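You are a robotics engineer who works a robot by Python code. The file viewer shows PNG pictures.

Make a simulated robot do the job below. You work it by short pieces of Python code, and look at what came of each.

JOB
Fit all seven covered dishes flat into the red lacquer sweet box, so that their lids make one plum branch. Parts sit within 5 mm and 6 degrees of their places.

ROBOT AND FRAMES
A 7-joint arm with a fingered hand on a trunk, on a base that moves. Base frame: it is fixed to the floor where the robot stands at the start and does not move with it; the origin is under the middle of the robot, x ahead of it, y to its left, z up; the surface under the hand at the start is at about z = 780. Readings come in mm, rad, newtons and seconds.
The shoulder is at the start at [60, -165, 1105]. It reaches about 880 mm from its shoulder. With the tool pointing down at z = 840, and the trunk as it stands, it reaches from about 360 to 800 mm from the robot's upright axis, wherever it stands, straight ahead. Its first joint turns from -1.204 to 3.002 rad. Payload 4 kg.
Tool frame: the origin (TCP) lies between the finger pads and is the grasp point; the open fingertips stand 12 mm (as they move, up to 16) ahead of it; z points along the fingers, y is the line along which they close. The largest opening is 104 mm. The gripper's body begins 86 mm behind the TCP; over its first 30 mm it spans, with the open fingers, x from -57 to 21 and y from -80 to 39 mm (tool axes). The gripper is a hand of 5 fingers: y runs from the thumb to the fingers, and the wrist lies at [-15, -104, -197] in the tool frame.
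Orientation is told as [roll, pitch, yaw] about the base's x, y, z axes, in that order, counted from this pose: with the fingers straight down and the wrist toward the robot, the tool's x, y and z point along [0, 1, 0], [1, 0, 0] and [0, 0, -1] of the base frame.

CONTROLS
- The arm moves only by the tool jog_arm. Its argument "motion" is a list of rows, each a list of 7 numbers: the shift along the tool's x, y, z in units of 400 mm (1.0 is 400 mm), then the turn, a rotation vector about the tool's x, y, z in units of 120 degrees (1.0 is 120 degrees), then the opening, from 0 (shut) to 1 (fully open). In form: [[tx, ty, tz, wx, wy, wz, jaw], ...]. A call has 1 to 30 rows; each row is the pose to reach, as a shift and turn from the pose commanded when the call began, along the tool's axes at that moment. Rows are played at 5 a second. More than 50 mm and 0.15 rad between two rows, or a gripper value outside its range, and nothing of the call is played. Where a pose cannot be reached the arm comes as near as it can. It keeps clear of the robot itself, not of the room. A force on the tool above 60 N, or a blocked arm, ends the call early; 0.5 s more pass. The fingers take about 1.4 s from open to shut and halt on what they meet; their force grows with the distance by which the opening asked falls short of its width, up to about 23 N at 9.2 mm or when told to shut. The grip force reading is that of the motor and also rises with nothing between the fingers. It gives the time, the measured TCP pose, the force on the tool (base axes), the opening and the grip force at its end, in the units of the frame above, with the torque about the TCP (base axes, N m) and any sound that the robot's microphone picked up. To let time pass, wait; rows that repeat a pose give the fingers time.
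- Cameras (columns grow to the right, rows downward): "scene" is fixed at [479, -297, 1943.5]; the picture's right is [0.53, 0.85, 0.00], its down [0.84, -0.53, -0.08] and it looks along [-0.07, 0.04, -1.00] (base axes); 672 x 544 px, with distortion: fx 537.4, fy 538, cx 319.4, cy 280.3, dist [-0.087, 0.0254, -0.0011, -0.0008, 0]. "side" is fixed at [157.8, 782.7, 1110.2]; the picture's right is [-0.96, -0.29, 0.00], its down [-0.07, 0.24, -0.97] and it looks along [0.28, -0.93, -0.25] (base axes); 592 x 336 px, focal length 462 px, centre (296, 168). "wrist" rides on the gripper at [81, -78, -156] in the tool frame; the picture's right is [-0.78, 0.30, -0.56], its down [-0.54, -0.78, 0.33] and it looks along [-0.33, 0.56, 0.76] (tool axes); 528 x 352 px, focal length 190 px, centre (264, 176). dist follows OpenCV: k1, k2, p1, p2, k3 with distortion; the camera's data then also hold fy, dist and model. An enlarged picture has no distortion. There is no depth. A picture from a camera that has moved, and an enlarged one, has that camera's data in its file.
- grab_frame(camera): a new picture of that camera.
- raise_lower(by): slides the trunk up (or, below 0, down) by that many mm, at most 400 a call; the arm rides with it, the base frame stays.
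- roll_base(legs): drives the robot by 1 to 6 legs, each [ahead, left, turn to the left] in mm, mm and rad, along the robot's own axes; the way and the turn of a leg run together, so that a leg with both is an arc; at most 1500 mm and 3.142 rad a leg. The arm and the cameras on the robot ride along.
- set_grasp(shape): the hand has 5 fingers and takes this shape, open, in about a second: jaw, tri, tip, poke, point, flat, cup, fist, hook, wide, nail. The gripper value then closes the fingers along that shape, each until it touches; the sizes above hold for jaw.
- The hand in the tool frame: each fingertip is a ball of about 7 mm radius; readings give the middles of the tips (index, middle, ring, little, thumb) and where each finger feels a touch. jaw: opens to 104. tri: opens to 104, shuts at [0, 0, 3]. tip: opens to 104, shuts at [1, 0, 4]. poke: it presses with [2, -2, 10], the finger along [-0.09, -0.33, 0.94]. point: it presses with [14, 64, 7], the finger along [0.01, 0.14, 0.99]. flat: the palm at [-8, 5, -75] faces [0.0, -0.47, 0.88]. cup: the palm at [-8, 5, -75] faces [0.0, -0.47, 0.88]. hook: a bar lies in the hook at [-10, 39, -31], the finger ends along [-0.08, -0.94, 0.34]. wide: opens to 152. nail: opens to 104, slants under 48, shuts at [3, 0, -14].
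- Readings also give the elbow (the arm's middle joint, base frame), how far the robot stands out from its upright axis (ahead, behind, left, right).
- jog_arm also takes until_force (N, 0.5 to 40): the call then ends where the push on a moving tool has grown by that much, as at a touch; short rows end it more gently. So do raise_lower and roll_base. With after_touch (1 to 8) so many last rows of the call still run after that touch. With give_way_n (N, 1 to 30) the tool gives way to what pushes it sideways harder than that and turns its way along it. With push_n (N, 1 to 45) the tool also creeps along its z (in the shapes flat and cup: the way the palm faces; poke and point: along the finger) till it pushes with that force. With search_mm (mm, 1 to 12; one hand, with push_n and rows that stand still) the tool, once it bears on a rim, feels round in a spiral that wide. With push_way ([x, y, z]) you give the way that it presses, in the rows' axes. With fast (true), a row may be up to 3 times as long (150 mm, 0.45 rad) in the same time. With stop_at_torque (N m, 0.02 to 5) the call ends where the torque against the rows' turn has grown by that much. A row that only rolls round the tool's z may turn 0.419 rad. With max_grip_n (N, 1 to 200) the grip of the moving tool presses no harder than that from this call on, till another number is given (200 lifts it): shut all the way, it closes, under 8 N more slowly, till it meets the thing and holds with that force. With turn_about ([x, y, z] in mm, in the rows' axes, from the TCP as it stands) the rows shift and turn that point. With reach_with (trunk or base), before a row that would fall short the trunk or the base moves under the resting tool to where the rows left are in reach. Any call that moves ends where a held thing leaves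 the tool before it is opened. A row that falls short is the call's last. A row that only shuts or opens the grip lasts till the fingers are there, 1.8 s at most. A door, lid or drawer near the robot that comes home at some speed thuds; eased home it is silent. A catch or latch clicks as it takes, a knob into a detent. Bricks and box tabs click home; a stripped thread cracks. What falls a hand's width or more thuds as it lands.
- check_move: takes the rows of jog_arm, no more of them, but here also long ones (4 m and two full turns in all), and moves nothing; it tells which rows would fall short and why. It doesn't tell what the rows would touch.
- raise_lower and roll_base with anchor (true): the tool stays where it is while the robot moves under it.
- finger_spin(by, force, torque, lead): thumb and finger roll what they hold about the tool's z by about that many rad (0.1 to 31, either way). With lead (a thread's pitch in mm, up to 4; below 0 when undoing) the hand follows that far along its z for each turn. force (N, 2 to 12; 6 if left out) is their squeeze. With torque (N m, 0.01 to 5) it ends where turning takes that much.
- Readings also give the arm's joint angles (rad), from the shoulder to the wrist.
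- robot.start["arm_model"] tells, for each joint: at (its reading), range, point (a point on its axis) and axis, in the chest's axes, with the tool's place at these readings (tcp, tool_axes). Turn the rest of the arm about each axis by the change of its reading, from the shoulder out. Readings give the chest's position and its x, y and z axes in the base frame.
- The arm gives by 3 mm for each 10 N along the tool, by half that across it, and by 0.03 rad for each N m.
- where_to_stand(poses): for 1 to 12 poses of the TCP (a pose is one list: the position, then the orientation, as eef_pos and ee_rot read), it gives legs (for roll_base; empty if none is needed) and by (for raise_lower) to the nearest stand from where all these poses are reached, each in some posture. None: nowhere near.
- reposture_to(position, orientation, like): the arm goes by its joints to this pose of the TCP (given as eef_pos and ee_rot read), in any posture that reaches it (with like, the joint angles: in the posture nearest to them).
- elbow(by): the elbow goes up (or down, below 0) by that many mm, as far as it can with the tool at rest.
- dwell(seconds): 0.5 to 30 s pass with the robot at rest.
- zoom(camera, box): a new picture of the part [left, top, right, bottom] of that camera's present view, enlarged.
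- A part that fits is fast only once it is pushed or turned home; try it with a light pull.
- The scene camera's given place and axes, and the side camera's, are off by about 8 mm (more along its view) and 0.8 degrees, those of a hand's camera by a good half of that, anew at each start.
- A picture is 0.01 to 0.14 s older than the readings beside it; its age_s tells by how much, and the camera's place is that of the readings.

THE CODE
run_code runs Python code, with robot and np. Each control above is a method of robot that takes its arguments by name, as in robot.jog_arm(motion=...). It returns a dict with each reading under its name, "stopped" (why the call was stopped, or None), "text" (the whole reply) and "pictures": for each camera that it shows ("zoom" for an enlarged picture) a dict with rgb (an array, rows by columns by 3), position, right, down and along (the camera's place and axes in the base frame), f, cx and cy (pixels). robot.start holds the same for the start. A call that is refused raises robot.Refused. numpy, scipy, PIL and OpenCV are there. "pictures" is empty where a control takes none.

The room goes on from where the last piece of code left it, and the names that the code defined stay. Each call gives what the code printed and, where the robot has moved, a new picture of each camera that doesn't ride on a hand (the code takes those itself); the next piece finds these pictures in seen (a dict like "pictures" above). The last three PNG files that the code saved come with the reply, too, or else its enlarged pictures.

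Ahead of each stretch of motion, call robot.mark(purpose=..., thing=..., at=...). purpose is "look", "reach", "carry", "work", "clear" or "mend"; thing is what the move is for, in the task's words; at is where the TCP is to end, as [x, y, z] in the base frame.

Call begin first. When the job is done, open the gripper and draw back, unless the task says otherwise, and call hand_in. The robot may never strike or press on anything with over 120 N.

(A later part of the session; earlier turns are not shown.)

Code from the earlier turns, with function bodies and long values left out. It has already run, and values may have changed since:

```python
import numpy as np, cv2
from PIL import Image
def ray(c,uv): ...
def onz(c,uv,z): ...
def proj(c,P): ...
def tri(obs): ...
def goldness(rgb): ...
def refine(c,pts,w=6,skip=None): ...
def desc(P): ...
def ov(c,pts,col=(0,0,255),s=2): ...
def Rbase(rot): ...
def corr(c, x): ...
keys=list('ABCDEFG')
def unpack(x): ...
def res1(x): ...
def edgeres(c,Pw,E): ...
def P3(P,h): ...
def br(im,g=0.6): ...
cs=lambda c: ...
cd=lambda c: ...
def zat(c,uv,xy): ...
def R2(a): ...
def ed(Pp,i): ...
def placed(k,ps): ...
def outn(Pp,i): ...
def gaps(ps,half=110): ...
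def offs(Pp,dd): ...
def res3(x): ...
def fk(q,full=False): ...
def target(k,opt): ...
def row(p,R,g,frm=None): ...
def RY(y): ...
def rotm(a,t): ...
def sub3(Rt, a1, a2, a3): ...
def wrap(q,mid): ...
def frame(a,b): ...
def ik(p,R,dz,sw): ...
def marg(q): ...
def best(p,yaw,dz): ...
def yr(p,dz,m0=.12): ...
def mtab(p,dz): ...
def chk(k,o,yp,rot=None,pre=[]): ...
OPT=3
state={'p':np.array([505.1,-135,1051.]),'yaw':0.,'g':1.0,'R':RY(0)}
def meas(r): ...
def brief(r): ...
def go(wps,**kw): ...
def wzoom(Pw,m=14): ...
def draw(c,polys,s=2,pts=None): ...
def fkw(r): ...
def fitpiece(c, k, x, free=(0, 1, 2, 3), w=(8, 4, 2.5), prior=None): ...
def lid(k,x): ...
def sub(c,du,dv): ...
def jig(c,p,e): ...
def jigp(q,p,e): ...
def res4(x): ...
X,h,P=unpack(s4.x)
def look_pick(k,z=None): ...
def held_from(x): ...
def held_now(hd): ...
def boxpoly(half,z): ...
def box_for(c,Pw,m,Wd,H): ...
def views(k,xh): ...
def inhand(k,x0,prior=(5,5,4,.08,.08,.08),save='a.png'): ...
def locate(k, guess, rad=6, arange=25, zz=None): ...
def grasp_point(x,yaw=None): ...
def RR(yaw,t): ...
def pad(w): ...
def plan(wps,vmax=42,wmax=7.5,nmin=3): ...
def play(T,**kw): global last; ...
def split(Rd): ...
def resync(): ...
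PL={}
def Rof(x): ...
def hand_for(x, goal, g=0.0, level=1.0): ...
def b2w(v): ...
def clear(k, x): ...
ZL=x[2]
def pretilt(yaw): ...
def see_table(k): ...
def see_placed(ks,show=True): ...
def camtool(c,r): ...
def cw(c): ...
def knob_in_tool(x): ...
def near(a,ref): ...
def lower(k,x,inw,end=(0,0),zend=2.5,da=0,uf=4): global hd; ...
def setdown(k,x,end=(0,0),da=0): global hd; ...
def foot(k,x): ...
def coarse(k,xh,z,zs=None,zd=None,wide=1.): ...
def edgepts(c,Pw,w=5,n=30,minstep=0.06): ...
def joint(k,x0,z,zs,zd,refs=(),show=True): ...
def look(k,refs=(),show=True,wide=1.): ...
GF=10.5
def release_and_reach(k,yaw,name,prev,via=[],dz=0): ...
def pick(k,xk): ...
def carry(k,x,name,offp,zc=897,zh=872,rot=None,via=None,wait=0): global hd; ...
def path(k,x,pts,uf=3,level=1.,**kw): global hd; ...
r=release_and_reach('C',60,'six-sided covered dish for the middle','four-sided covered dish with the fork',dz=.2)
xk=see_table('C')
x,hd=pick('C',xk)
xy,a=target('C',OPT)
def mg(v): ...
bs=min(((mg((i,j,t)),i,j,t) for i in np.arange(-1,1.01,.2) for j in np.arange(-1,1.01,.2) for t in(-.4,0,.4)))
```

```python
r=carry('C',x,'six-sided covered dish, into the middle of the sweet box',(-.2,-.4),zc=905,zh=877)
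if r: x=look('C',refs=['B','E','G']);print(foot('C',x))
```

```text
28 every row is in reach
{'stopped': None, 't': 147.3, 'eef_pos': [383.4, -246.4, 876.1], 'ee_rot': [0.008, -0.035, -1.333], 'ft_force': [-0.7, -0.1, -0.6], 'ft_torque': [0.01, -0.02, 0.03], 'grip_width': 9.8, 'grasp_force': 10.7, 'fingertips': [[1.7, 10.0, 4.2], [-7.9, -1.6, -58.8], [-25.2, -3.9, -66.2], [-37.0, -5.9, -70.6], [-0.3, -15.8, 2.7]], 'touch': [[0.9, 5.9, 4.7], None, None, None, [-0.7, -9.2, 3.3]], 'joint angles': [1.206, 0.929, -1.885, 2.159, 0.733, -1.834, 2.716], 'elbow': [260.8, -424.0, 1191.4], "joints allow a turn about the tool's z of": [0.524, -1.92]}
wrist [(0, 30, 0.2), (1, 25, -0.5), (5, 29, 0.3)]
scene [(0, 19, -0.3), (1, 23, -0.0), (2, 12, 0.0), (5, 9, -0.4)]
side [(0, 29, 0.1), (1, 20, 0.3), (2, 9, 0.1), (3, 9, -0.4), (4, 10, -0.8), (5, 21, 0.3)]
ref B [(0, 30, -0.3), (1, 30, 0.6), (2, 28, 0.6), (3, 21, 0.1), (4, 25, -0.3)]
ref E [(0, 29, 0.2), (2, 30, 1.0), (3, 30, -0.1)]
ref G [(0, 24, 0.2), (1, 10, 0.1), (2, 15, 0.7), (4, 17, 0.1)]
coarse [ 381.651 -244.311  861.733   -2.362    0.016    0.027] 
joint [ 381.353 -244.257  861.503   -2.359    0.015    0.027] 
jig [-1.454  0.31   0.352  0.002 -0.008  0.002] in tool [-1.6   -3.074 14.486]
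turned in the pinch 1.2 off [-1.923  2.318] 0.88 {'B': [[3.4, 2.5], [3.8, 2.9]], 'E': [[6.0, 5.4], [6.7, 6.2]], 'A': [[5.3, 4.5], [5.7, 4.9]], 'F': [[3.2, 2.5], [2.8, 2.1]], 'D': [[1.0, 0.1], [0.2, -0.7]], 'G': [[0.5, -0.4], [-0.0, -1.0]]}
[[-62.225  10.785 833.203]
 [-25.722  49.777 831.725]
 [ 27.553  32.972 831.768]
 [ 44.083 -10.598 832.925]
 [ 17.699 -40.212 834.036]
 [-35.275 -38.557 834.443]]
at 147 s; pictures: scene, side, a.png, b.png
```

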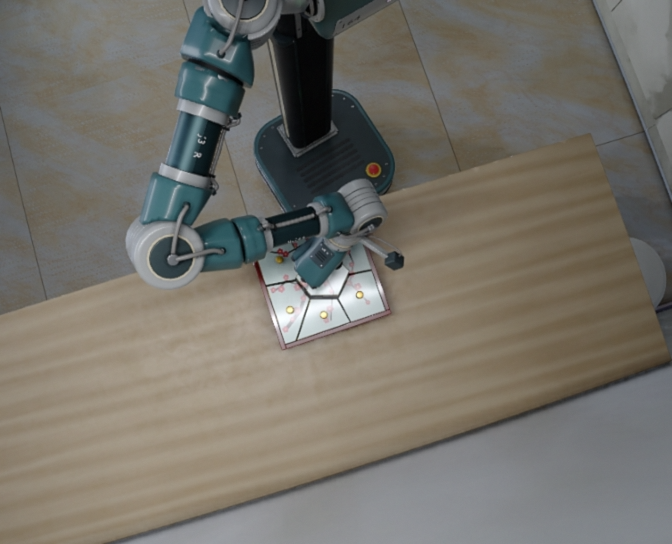

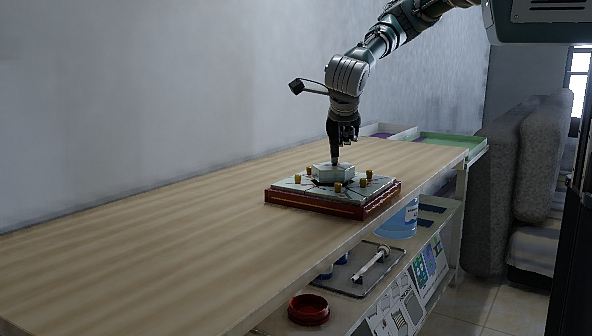

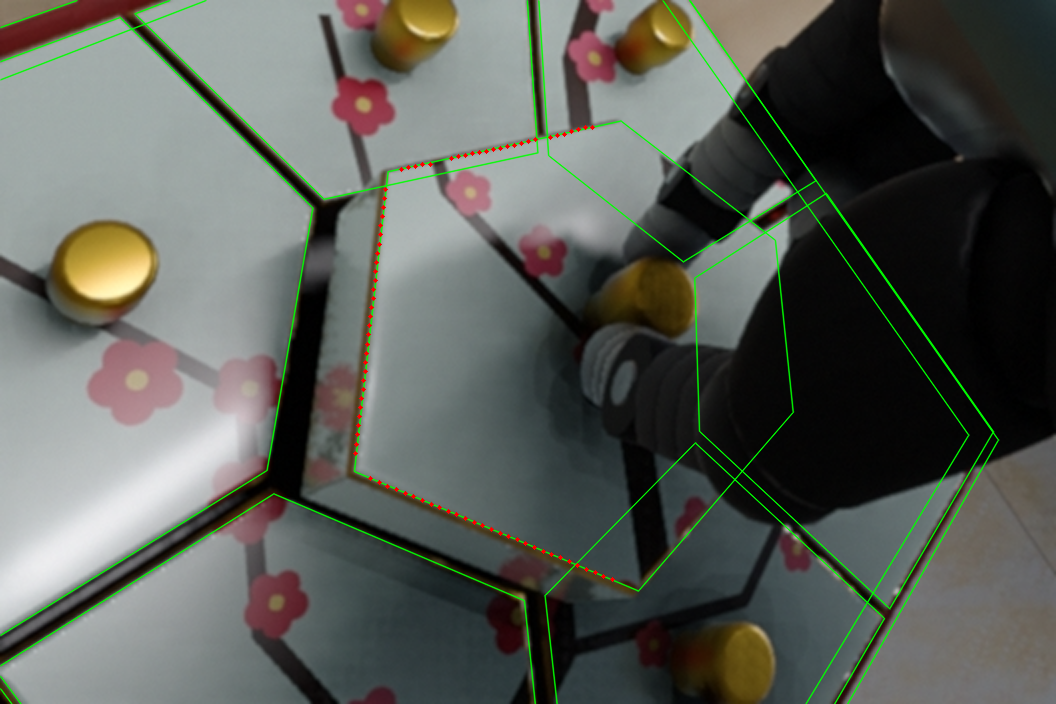

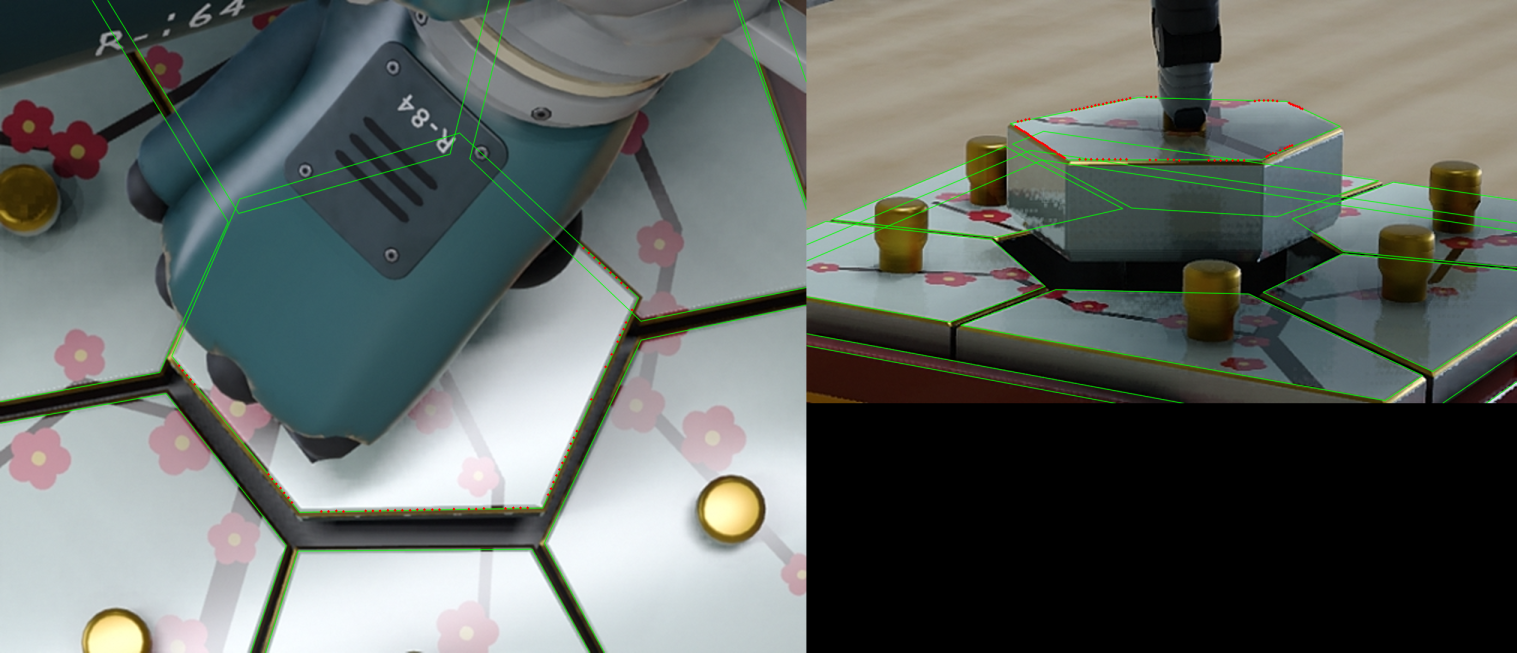

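```python
r=path('C',x,[(-.2,-.4,860.5),(-.2,-.4,858),(-.2,-.4,855.5),(-.2,-.4,854),(-.2,-.4,854)],uf=2.5)
if r: x=look('C',refs=['B','E','G']);print(foot('C',x))
```

```text
every row is in reach
{'stopped': None, 't': 148.6, 'eef_pos': [383.5, -247.2, 869.5], 'ee_rot': [0.025, -0.05, -1.342], 'ft_force': [0.7, -0.7, -1.5], 'ft_torque': [-0.02, -0.01, -0.03], 'grip_width': 9.8, 'grasp_force': 10.5, 'fingertips': [[1.7, 10.0, 4.2], [-7.9, -1.6, -58.8], [-25.2, -3.9, -66.2], [-37.0, -5.9, -70.6], [-0.3, -15.8, 2.7]], 'touch': [[1.0, 5.8, 3.8], None, None, None, [0.2, -9.1, 1.9]], 'joint angles': [1.185, 0.918, -1.894, 2.143, 0.7, -1.836, 2.74], 'elbow': [261.0, -420.0, 1185.5], "joints allow a turn about the tool's z of": [0.349, -1.92]}
wrist [(0, 30, 0.3), (1, 25, -0.9), (5, 29, 0.9)]
scene [(0, 29, -0.2), (1, 24, 0.3), (2, 12, 0.3), (5, 10, -0.6)]
side [(0, 30, -0.4), (1, 22, 0.4), (2, 8, -0.3), (4, 12, -0.9), (5, 15, 0.4)]
ref B [(0, 30, -0.4), (1, 30, 0.8), (2, 29, 0.6), (3, 23, 0.0), (4, 25, -0.4)]
ref E [(0, 28, 0.1), (2, 30, 0.8), (3, 30, -0.0)]
ref G [(0, 24, 0.3), (1, 12, 0.4), (2, 14, 1.1), (4, 15, 0.1)]
coarse [ 382.521 -246.246  853.898   -2.358   -0.005    0.004] 
joint [ 382.958 -246.713  853.999   -2.367   -0.001    0.008] 
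jig [-0.227 -0.873 -0.263  0.002 -0.007  0.002] in tool [-0.804 -1.372 15.437]
turned in the pinch 0.0 off [-0.319 -0.138] 0.42 {'B': [[3.2, 2.7], [3.4, 2.9]], 'E': [[3.0, 2.9], [3.2, 3.1]], 'A': [[2.5, 2.1], [2.5, 2.1]], 'F': [[2.9, 2.6], [2.7, 2.4]], 'D': [[3.0, 2.5], [2.8, 2.3]], 'G': [[3.1, 2.6], [3.1, 2.6]]}
[[-59.785  13.989 825.243]
 [-22.958  52.703 825.048]
 [ 30.177  35.465 825.348]
 [ 46.346  -8.254 825.745]
 [ 19.716 -37.668 825.897]
 [-33.244 -35.588 825.718]]
at 149 s; pictures: scene, side, a.png, b.png
```

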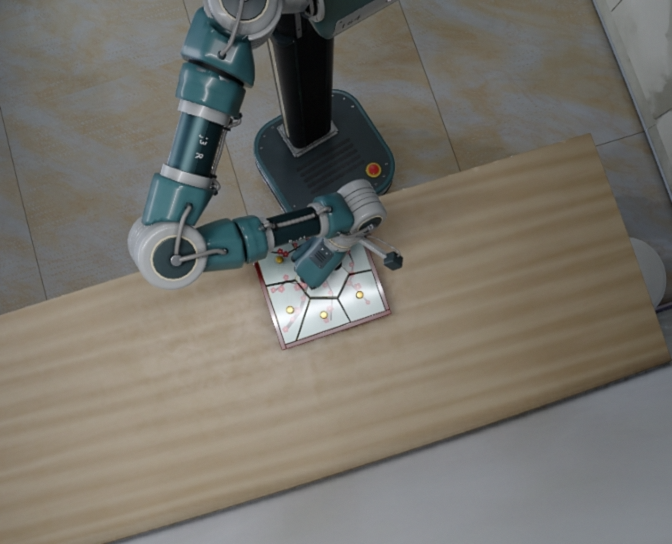

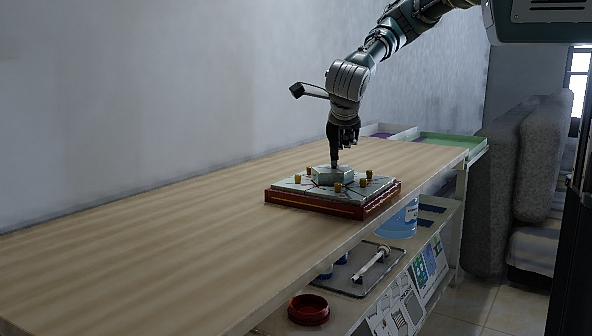

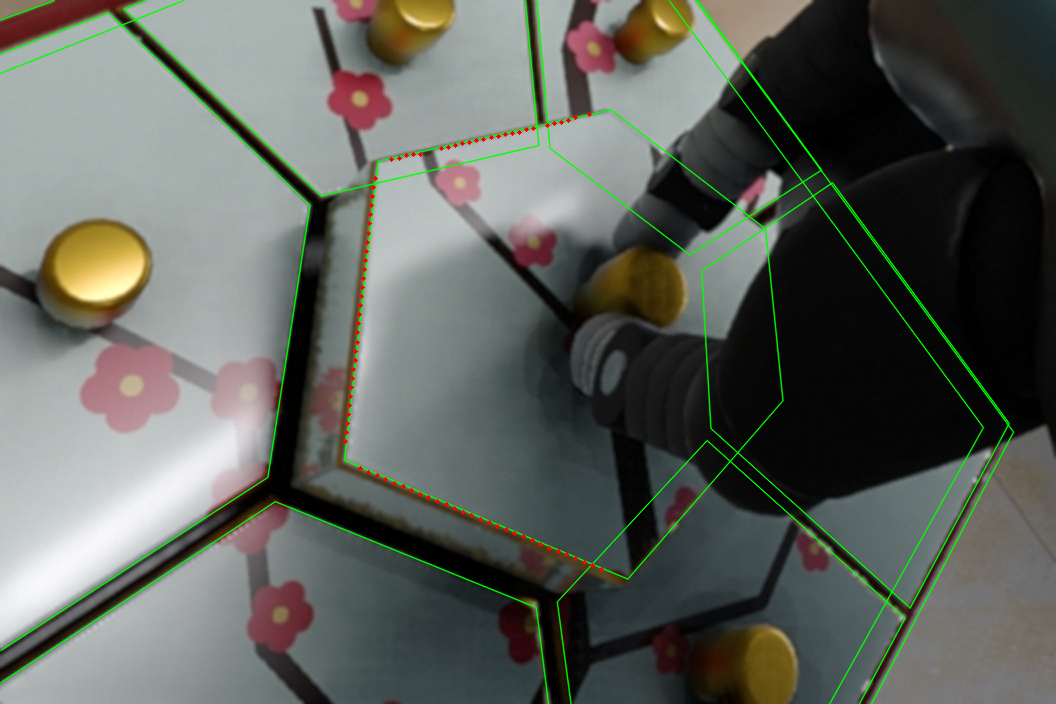

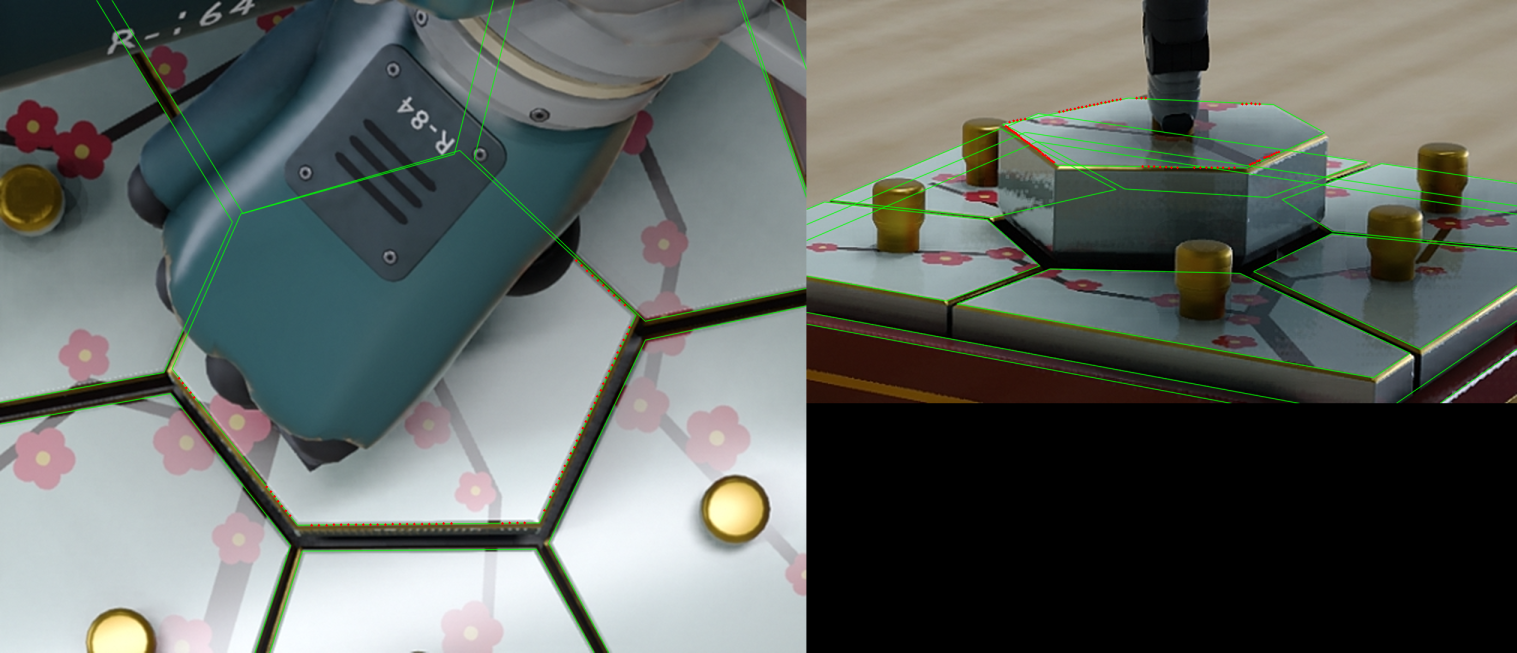

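```python
hd=held_from(x);s=state['p'].copy();y=state['yaw'];t=state['t'].copy();D_=x[2]-ZL
r=play([(s[0],s[1],s[2]-d,y,0,*t) for d in(1.5,4,7,11,16,21,25.5,D_-2,D_-.3,D_+.9)],until_force=3)
x=look('C',refs=['B','E','G']);print(foot('C',x))
```

```text
{'stopped': None, 't': 150.9, 'eef_pos': [384.6, -249.2, 838.3], 'ee_rot': [0.025, -0.05, -1.342], 'ft_force': [-0.7, 0.4, 1.0], 'ft_torque': [0.0, -0.01, -0.02], 'grip_width': 9.8, 'grasp_force': 11.0, 'fingertips': [[1.7, 10.0, 4.2], [-7.9, -1.6, -58.8], [-25.2, -3.9, -66.2], [-37.0, -5.9, -70.6], [-0.3, -15.8, 2.7]], 'touch': [[1.0, 5.7, 4.2], None, None, None, [0.2, -9.2, 2.9]], 'joint angles': [1.126, 0.887, -1.908, 2.07, 0.651, -1.787, 2.751], 'elbow': [261.1, -417.5, 1169.7], "joints allow a turn about the tool's z of": [0.524, -2.094]}
wrist [(0, 30, 0.7), (1, 29, 0.5), (2, 12, 0.2), (5, 29, 0.7)]
scene [(0, 30, -0.6), (1, 28, -0.2), (2, 12, 0.1), (5, 10, -0.2)]
side [(0, 29, -0.1), (1, 24, -0.2), (3, 30, 0.0), (4, 25, 0.1), (5, 14, -0.4)]
ref B [(0, 30, -0.4), (1, 30, 0.7), (2, 30, 0.6), (3, 23, 0.4), (4, 25, -0.2)]
ref E [(0, 30, 0.2), (1, 28, 1.3), (2, 30, 0.9), (3, 30, 0.2)]
ref G [(0, 25, 0.2), (1, 27, 0.4), (2, 12, 0.5), (4, 12, -0.1)]
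coarse [ 383.443 -246.912  823.221   -2.369    0.005    0.   ] 
joint [ 383.159 -246.407  823.314   -2.366    0.002    0.003] 
jig [-1.013  1.318 -0.101 -0.002 -0.008  0.002] in tool [-1.14  -3.792 14.791]
turned in the pinch 0.1 off [-0.117  0.167] 0.49 {'B': [[2.9, 2.3], [2.9, 2.4]], 'E': [[3.0, 2.9], [3.1, 3.0]], 'A': [[2.8, 2.3], [2.8, 2.4]], 'F': [[3.3, 2.9], [3.3, 2.8]], 'D': [[3.1, 2.6], [3.0, 2.5]], 'G': [[2.9, 2.4], [2.8, 2.3]]}
[[-60.277  14.176 794.876]
 [-23.498  52.934 794.677]
 [ 29.659  35.759 794.645]
 [ 45.881  -7.942 794.77 ]
 [ 19.287 -37.388 794.918]
 [-33.676 -35.371 795.003]]
at 151 s; pictures: scene, side, a.png, b.png
```

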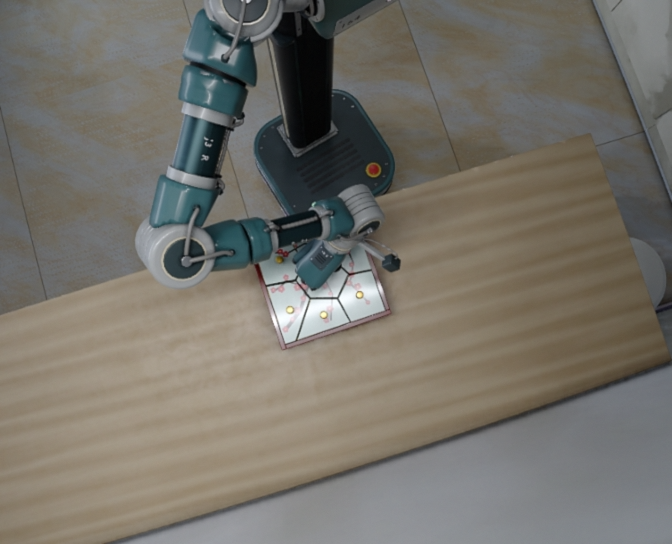

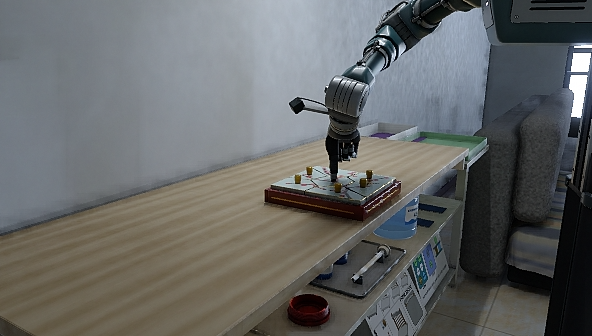

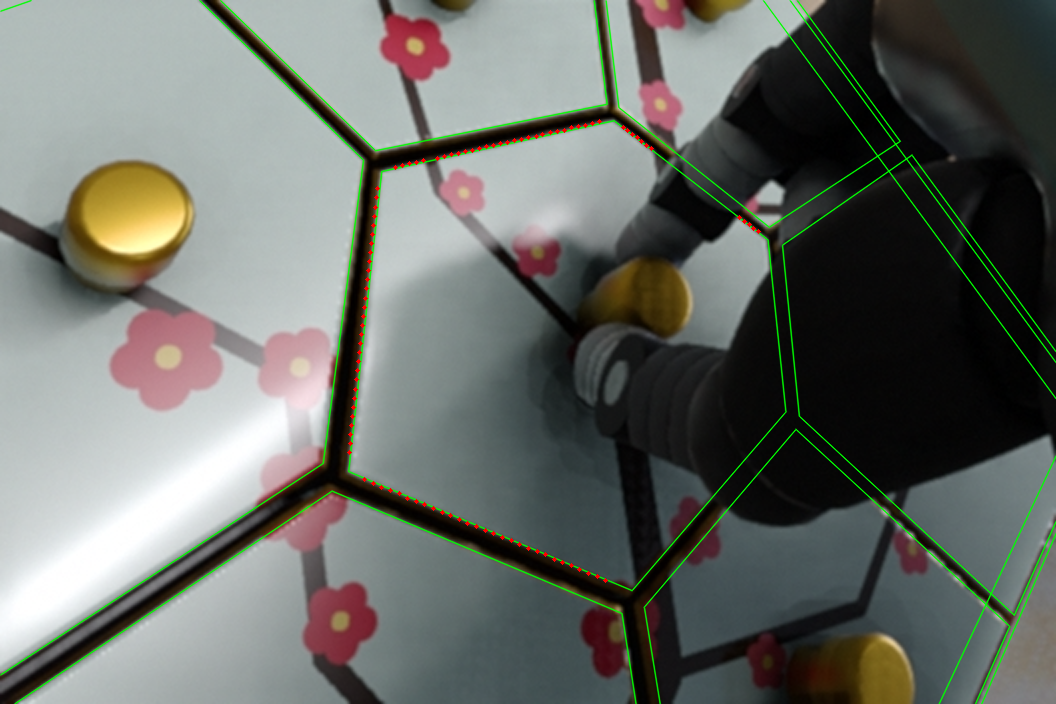

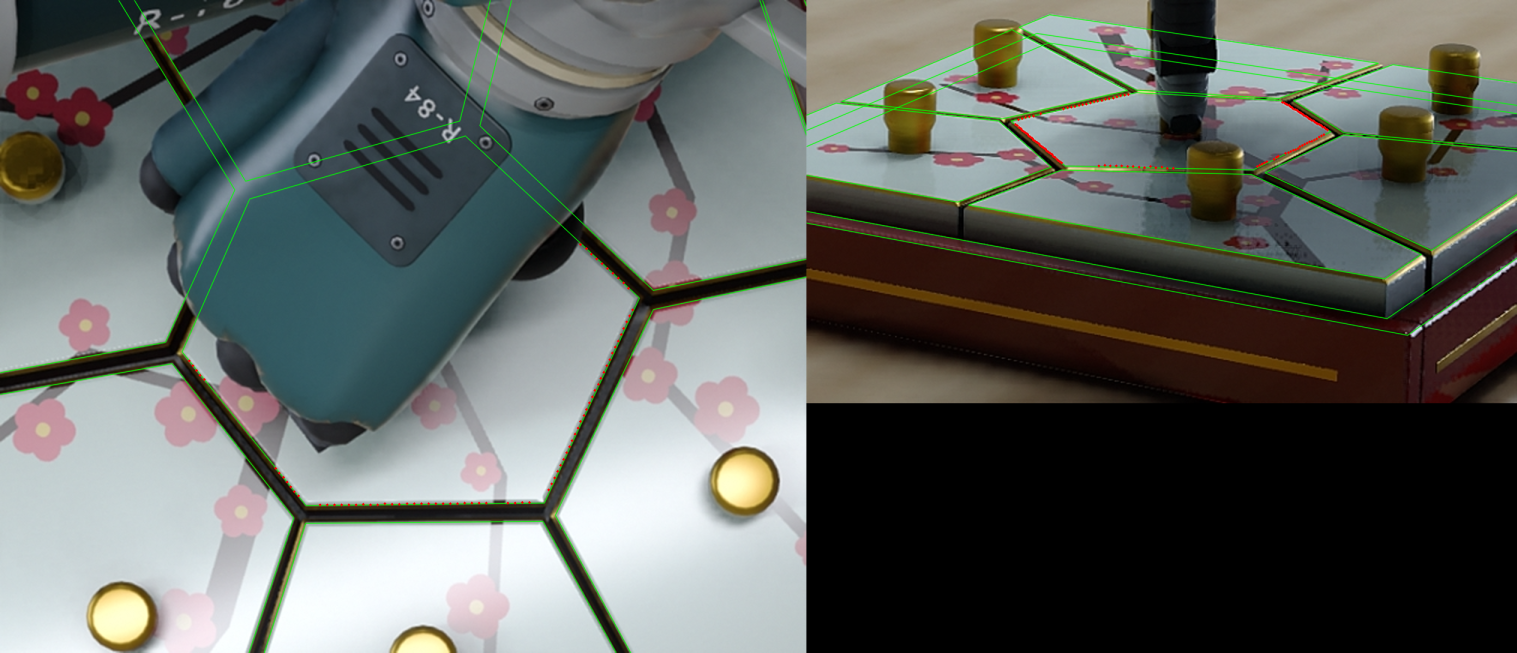

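```python
PL['C']=x.copy();PL['C'][2]=ZL;PL['C'][4:]=0
resync();s=state['p'].copy();y=state['yaw'];t=state['t'].copy()
robot.mark(purpose='clear',thing='six-sided covered dish and the sweet box',at=[450,-500,980])
play([(*s,y,.3,*t)],max_grip_n=GF)
T=plan([(s[0],s[1],s[2]+22,y,.33,*t),(s[0]+12,s[1]-30,900,y+6,.5,*t),(450,-500,980,-30,1.,0,0)])
msg=robot.check_move(motion=[row(q[:3],RR(q[3],q[5:]),.3,state) for q in T])['text'].split('\nfingertips')[0];print(msg)
if 'every row' in msg: play(T)
see_placed(keys,show=False)
zb=robot.zoom(camera='scene',box=[228,200,416,354])['pictures']['zoom'];Image.fromarray(ov(zb,[])).save('a.png')
zd=robot.zoom(camera='side',box=[255,145,415,235])['pictures']['zoom'];Image.fromarray(br(ov(zd,[]),.8)).save('b.png')
```

```text
{'stopped': None, 't': 152.6, 'eef_pos': [385.4, -248.0, 836.6], 'ee_rot': [0.025, -0.05, -1.342], 'ft_force': [1.0, 0.6, -0.4], 'mean force': [-0.02, 0.08, 0.37], 'ft_torque': [-0.03, 0.01, 0.01], 'grip_width': 29.7, 'grasp_force': 0.1, 'fingertips': [[-1.0, 23.8, 4.3], [-8.2, -3.1, -48.2], [-25.6, -6.0, -56.0], [-35.9, -8.3, -62.4], [-0.1, -23.2, 3.1]], 'joint angles': [1.124, 0.885, -1.908, 2.068, 0.649, -1.785, 2.754], 'elbow': [264.2, -417.7, 1172.3], "joints allow a turn about the tool's z of": [0.524, -2.094]}
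every row is in reach
{'stopped': None, 't': 155.3, 'eef_pos': [448.2, -499.3, 980.5], 'ee_rot': [-0.004, -0.005, -0.53], 'ft_force': [0.2, -0.5, 0.4], 'ft_torque': [0.01, -0.01, -0.01], 'grip_width': 99.0, 'grasp_force': 0.0, 'fingertips': [[-0.4, 57.9, 1.9], [-8.6, -4.0, -46.9], [-25.0, -6.3, -55.8], [-37.3, -8.1, -61.6], [0.6, -59.2, 1.8]], 'joint angles': [1.456, 1.669, -1.765, 1.89, 0.89, -0.866, 1.059], 'elbow': [45.3, -502.9, 1278.5], "joints allow a turn about the tool's z of": [2.443, -3.316]}
A [ 406.779 -334.943  822.981    1.235   -0.001    0.   ] off [ 0.8 -0.3] -0.3 edges 5 4
B [ 455.45  -197.859  823.025   -0.645   -0.       0.   ] off [ 0.7 -0.3] -0.0 edges 5 5
C [ 383.007 -246.356  822.938   -2.363   -0.005   -0.001] off [-0.3  0.2] 0.6 edges 6 6
D [ 309.435 -217.885  823.056    1.38     0.002   -0.   ] off [-0.9 -0.2] -0.0 edges 4 4
E [ 451.58  -281.635  822.992    1.829   -0.001   -0.001] off [ 0.6 -0.1] 0.4 edges 3 4
F [ 307.301 -299.267  822.968    0.805   -0.004    0.   ] off [-1. -0.] -0.1 edges 5 5
G [ 354.136 -160.701  823.106   -2.356    0.001    0.002] off [0.2 0.8] -0.1 edges 5 5
  A {'w0': [0.1, 0.2], 'w1': [0.4, 1.0], 'C': [2.3, 2.9], 'E': [1.7, 2.9], 'F': [3.7, 4.0]}
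  B {'w0': [-0.2, 0.2], 'w3': [0.9, 0.9], 'C': [2.3, 3.0], 'E': [1.6, 2.0], 'G': [3.1, 2.8]}
  C {'B': [3.0, 2.4], 'E': [3.3, 3.0], 'A': [2.9, 2.3], 'F': [3.3, 2.7], 'D': [2.9, 2.3], 'G': [2.8, 2.2]}
  D {'w2': [-0.0, 0.1], 'C': [2.3, 2.9], 'F': [2.0, 1.8], 'G': [3.6, 3.5]}
  E {'w0': [0.6, -0.1], 'C': [3.0, 3.3], 'B': [2.0, 1.6], 'A': [2.8, 1.8]}
  F {'w1': [0.5, 0.6], 'w2': [-0.2, -0.1], 'C': [2.7, 3.3], 'A': [4.0, 3.7], 'D': [1.8, 2.0]}
  G {'w2': [0.9, 0.9], 'w3': [0.0, 0.2], 'C': [2.1, 2.8], 'D': [3.5, 3.6], 'B': [2.8, 3.1]}
at 155 s; pictures: scene, side, a.png, b.png
```

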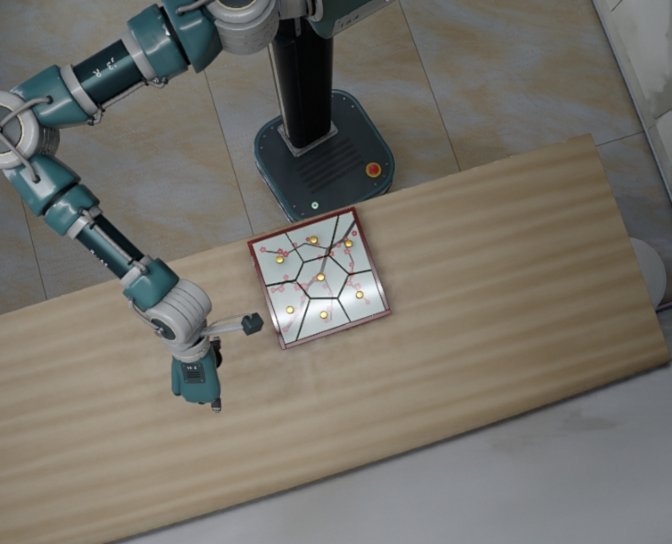

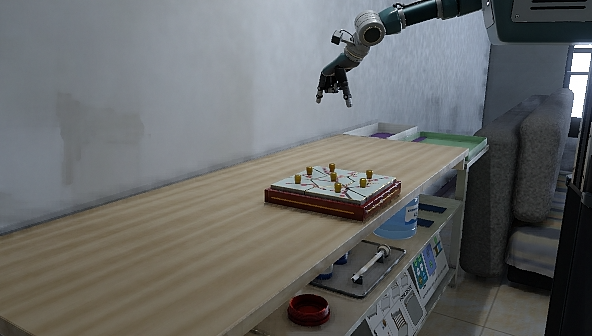

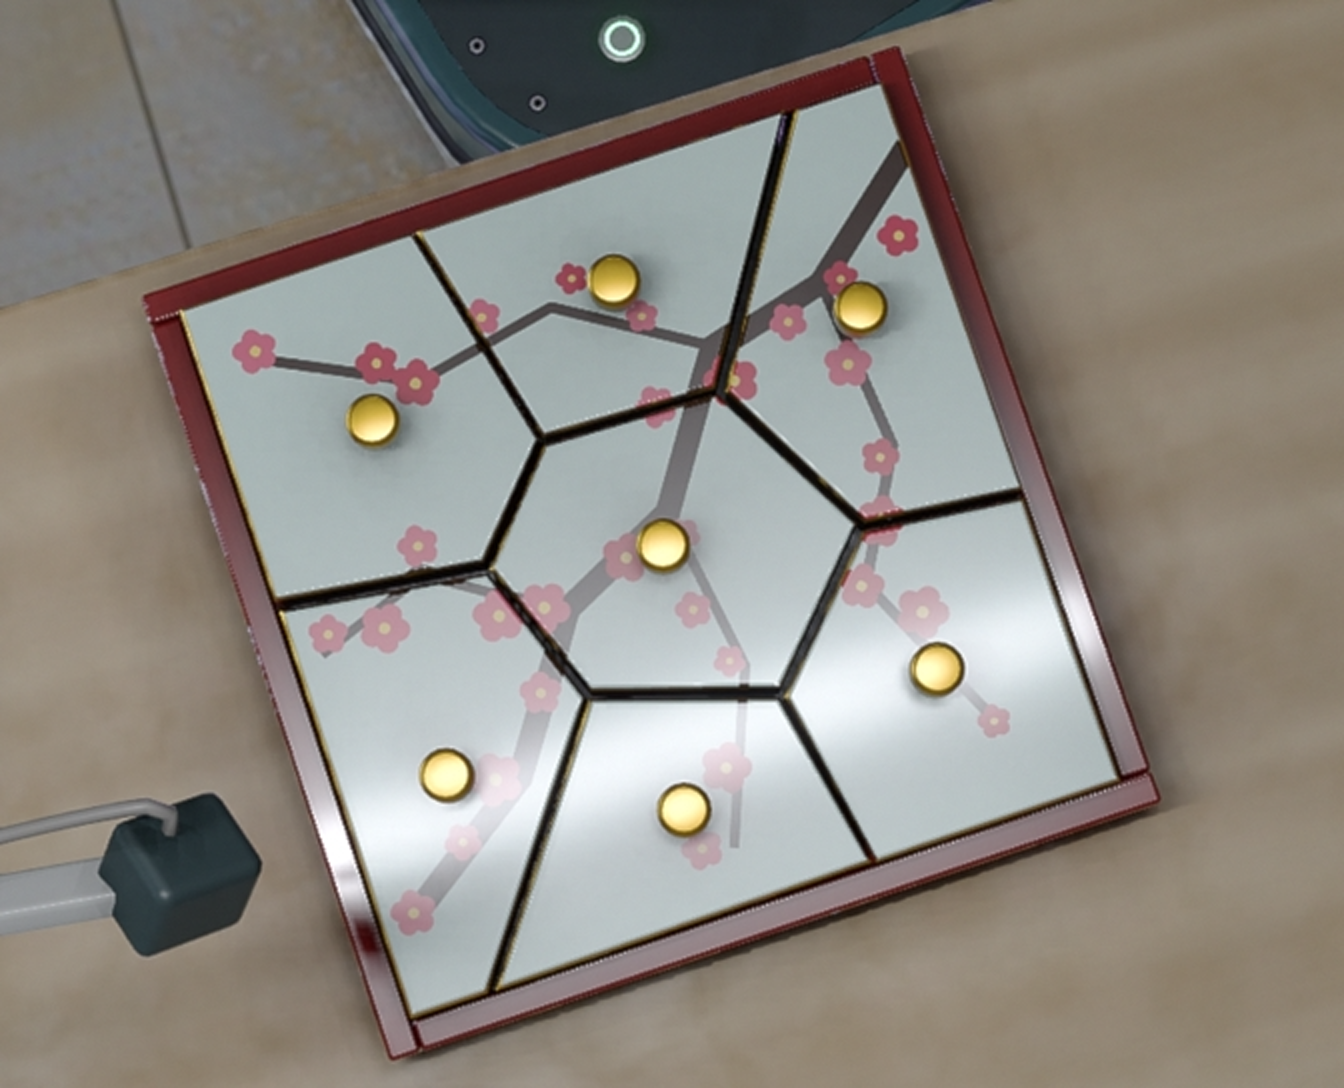

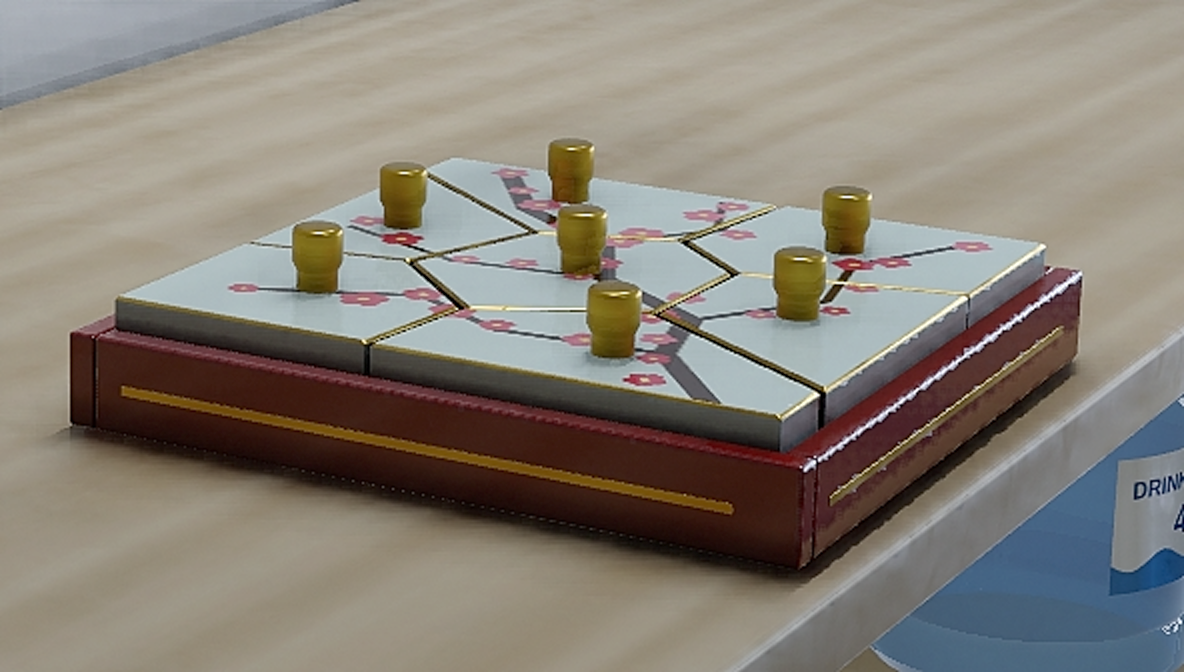

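Request:
hand_in()

```text
Handed in.
```

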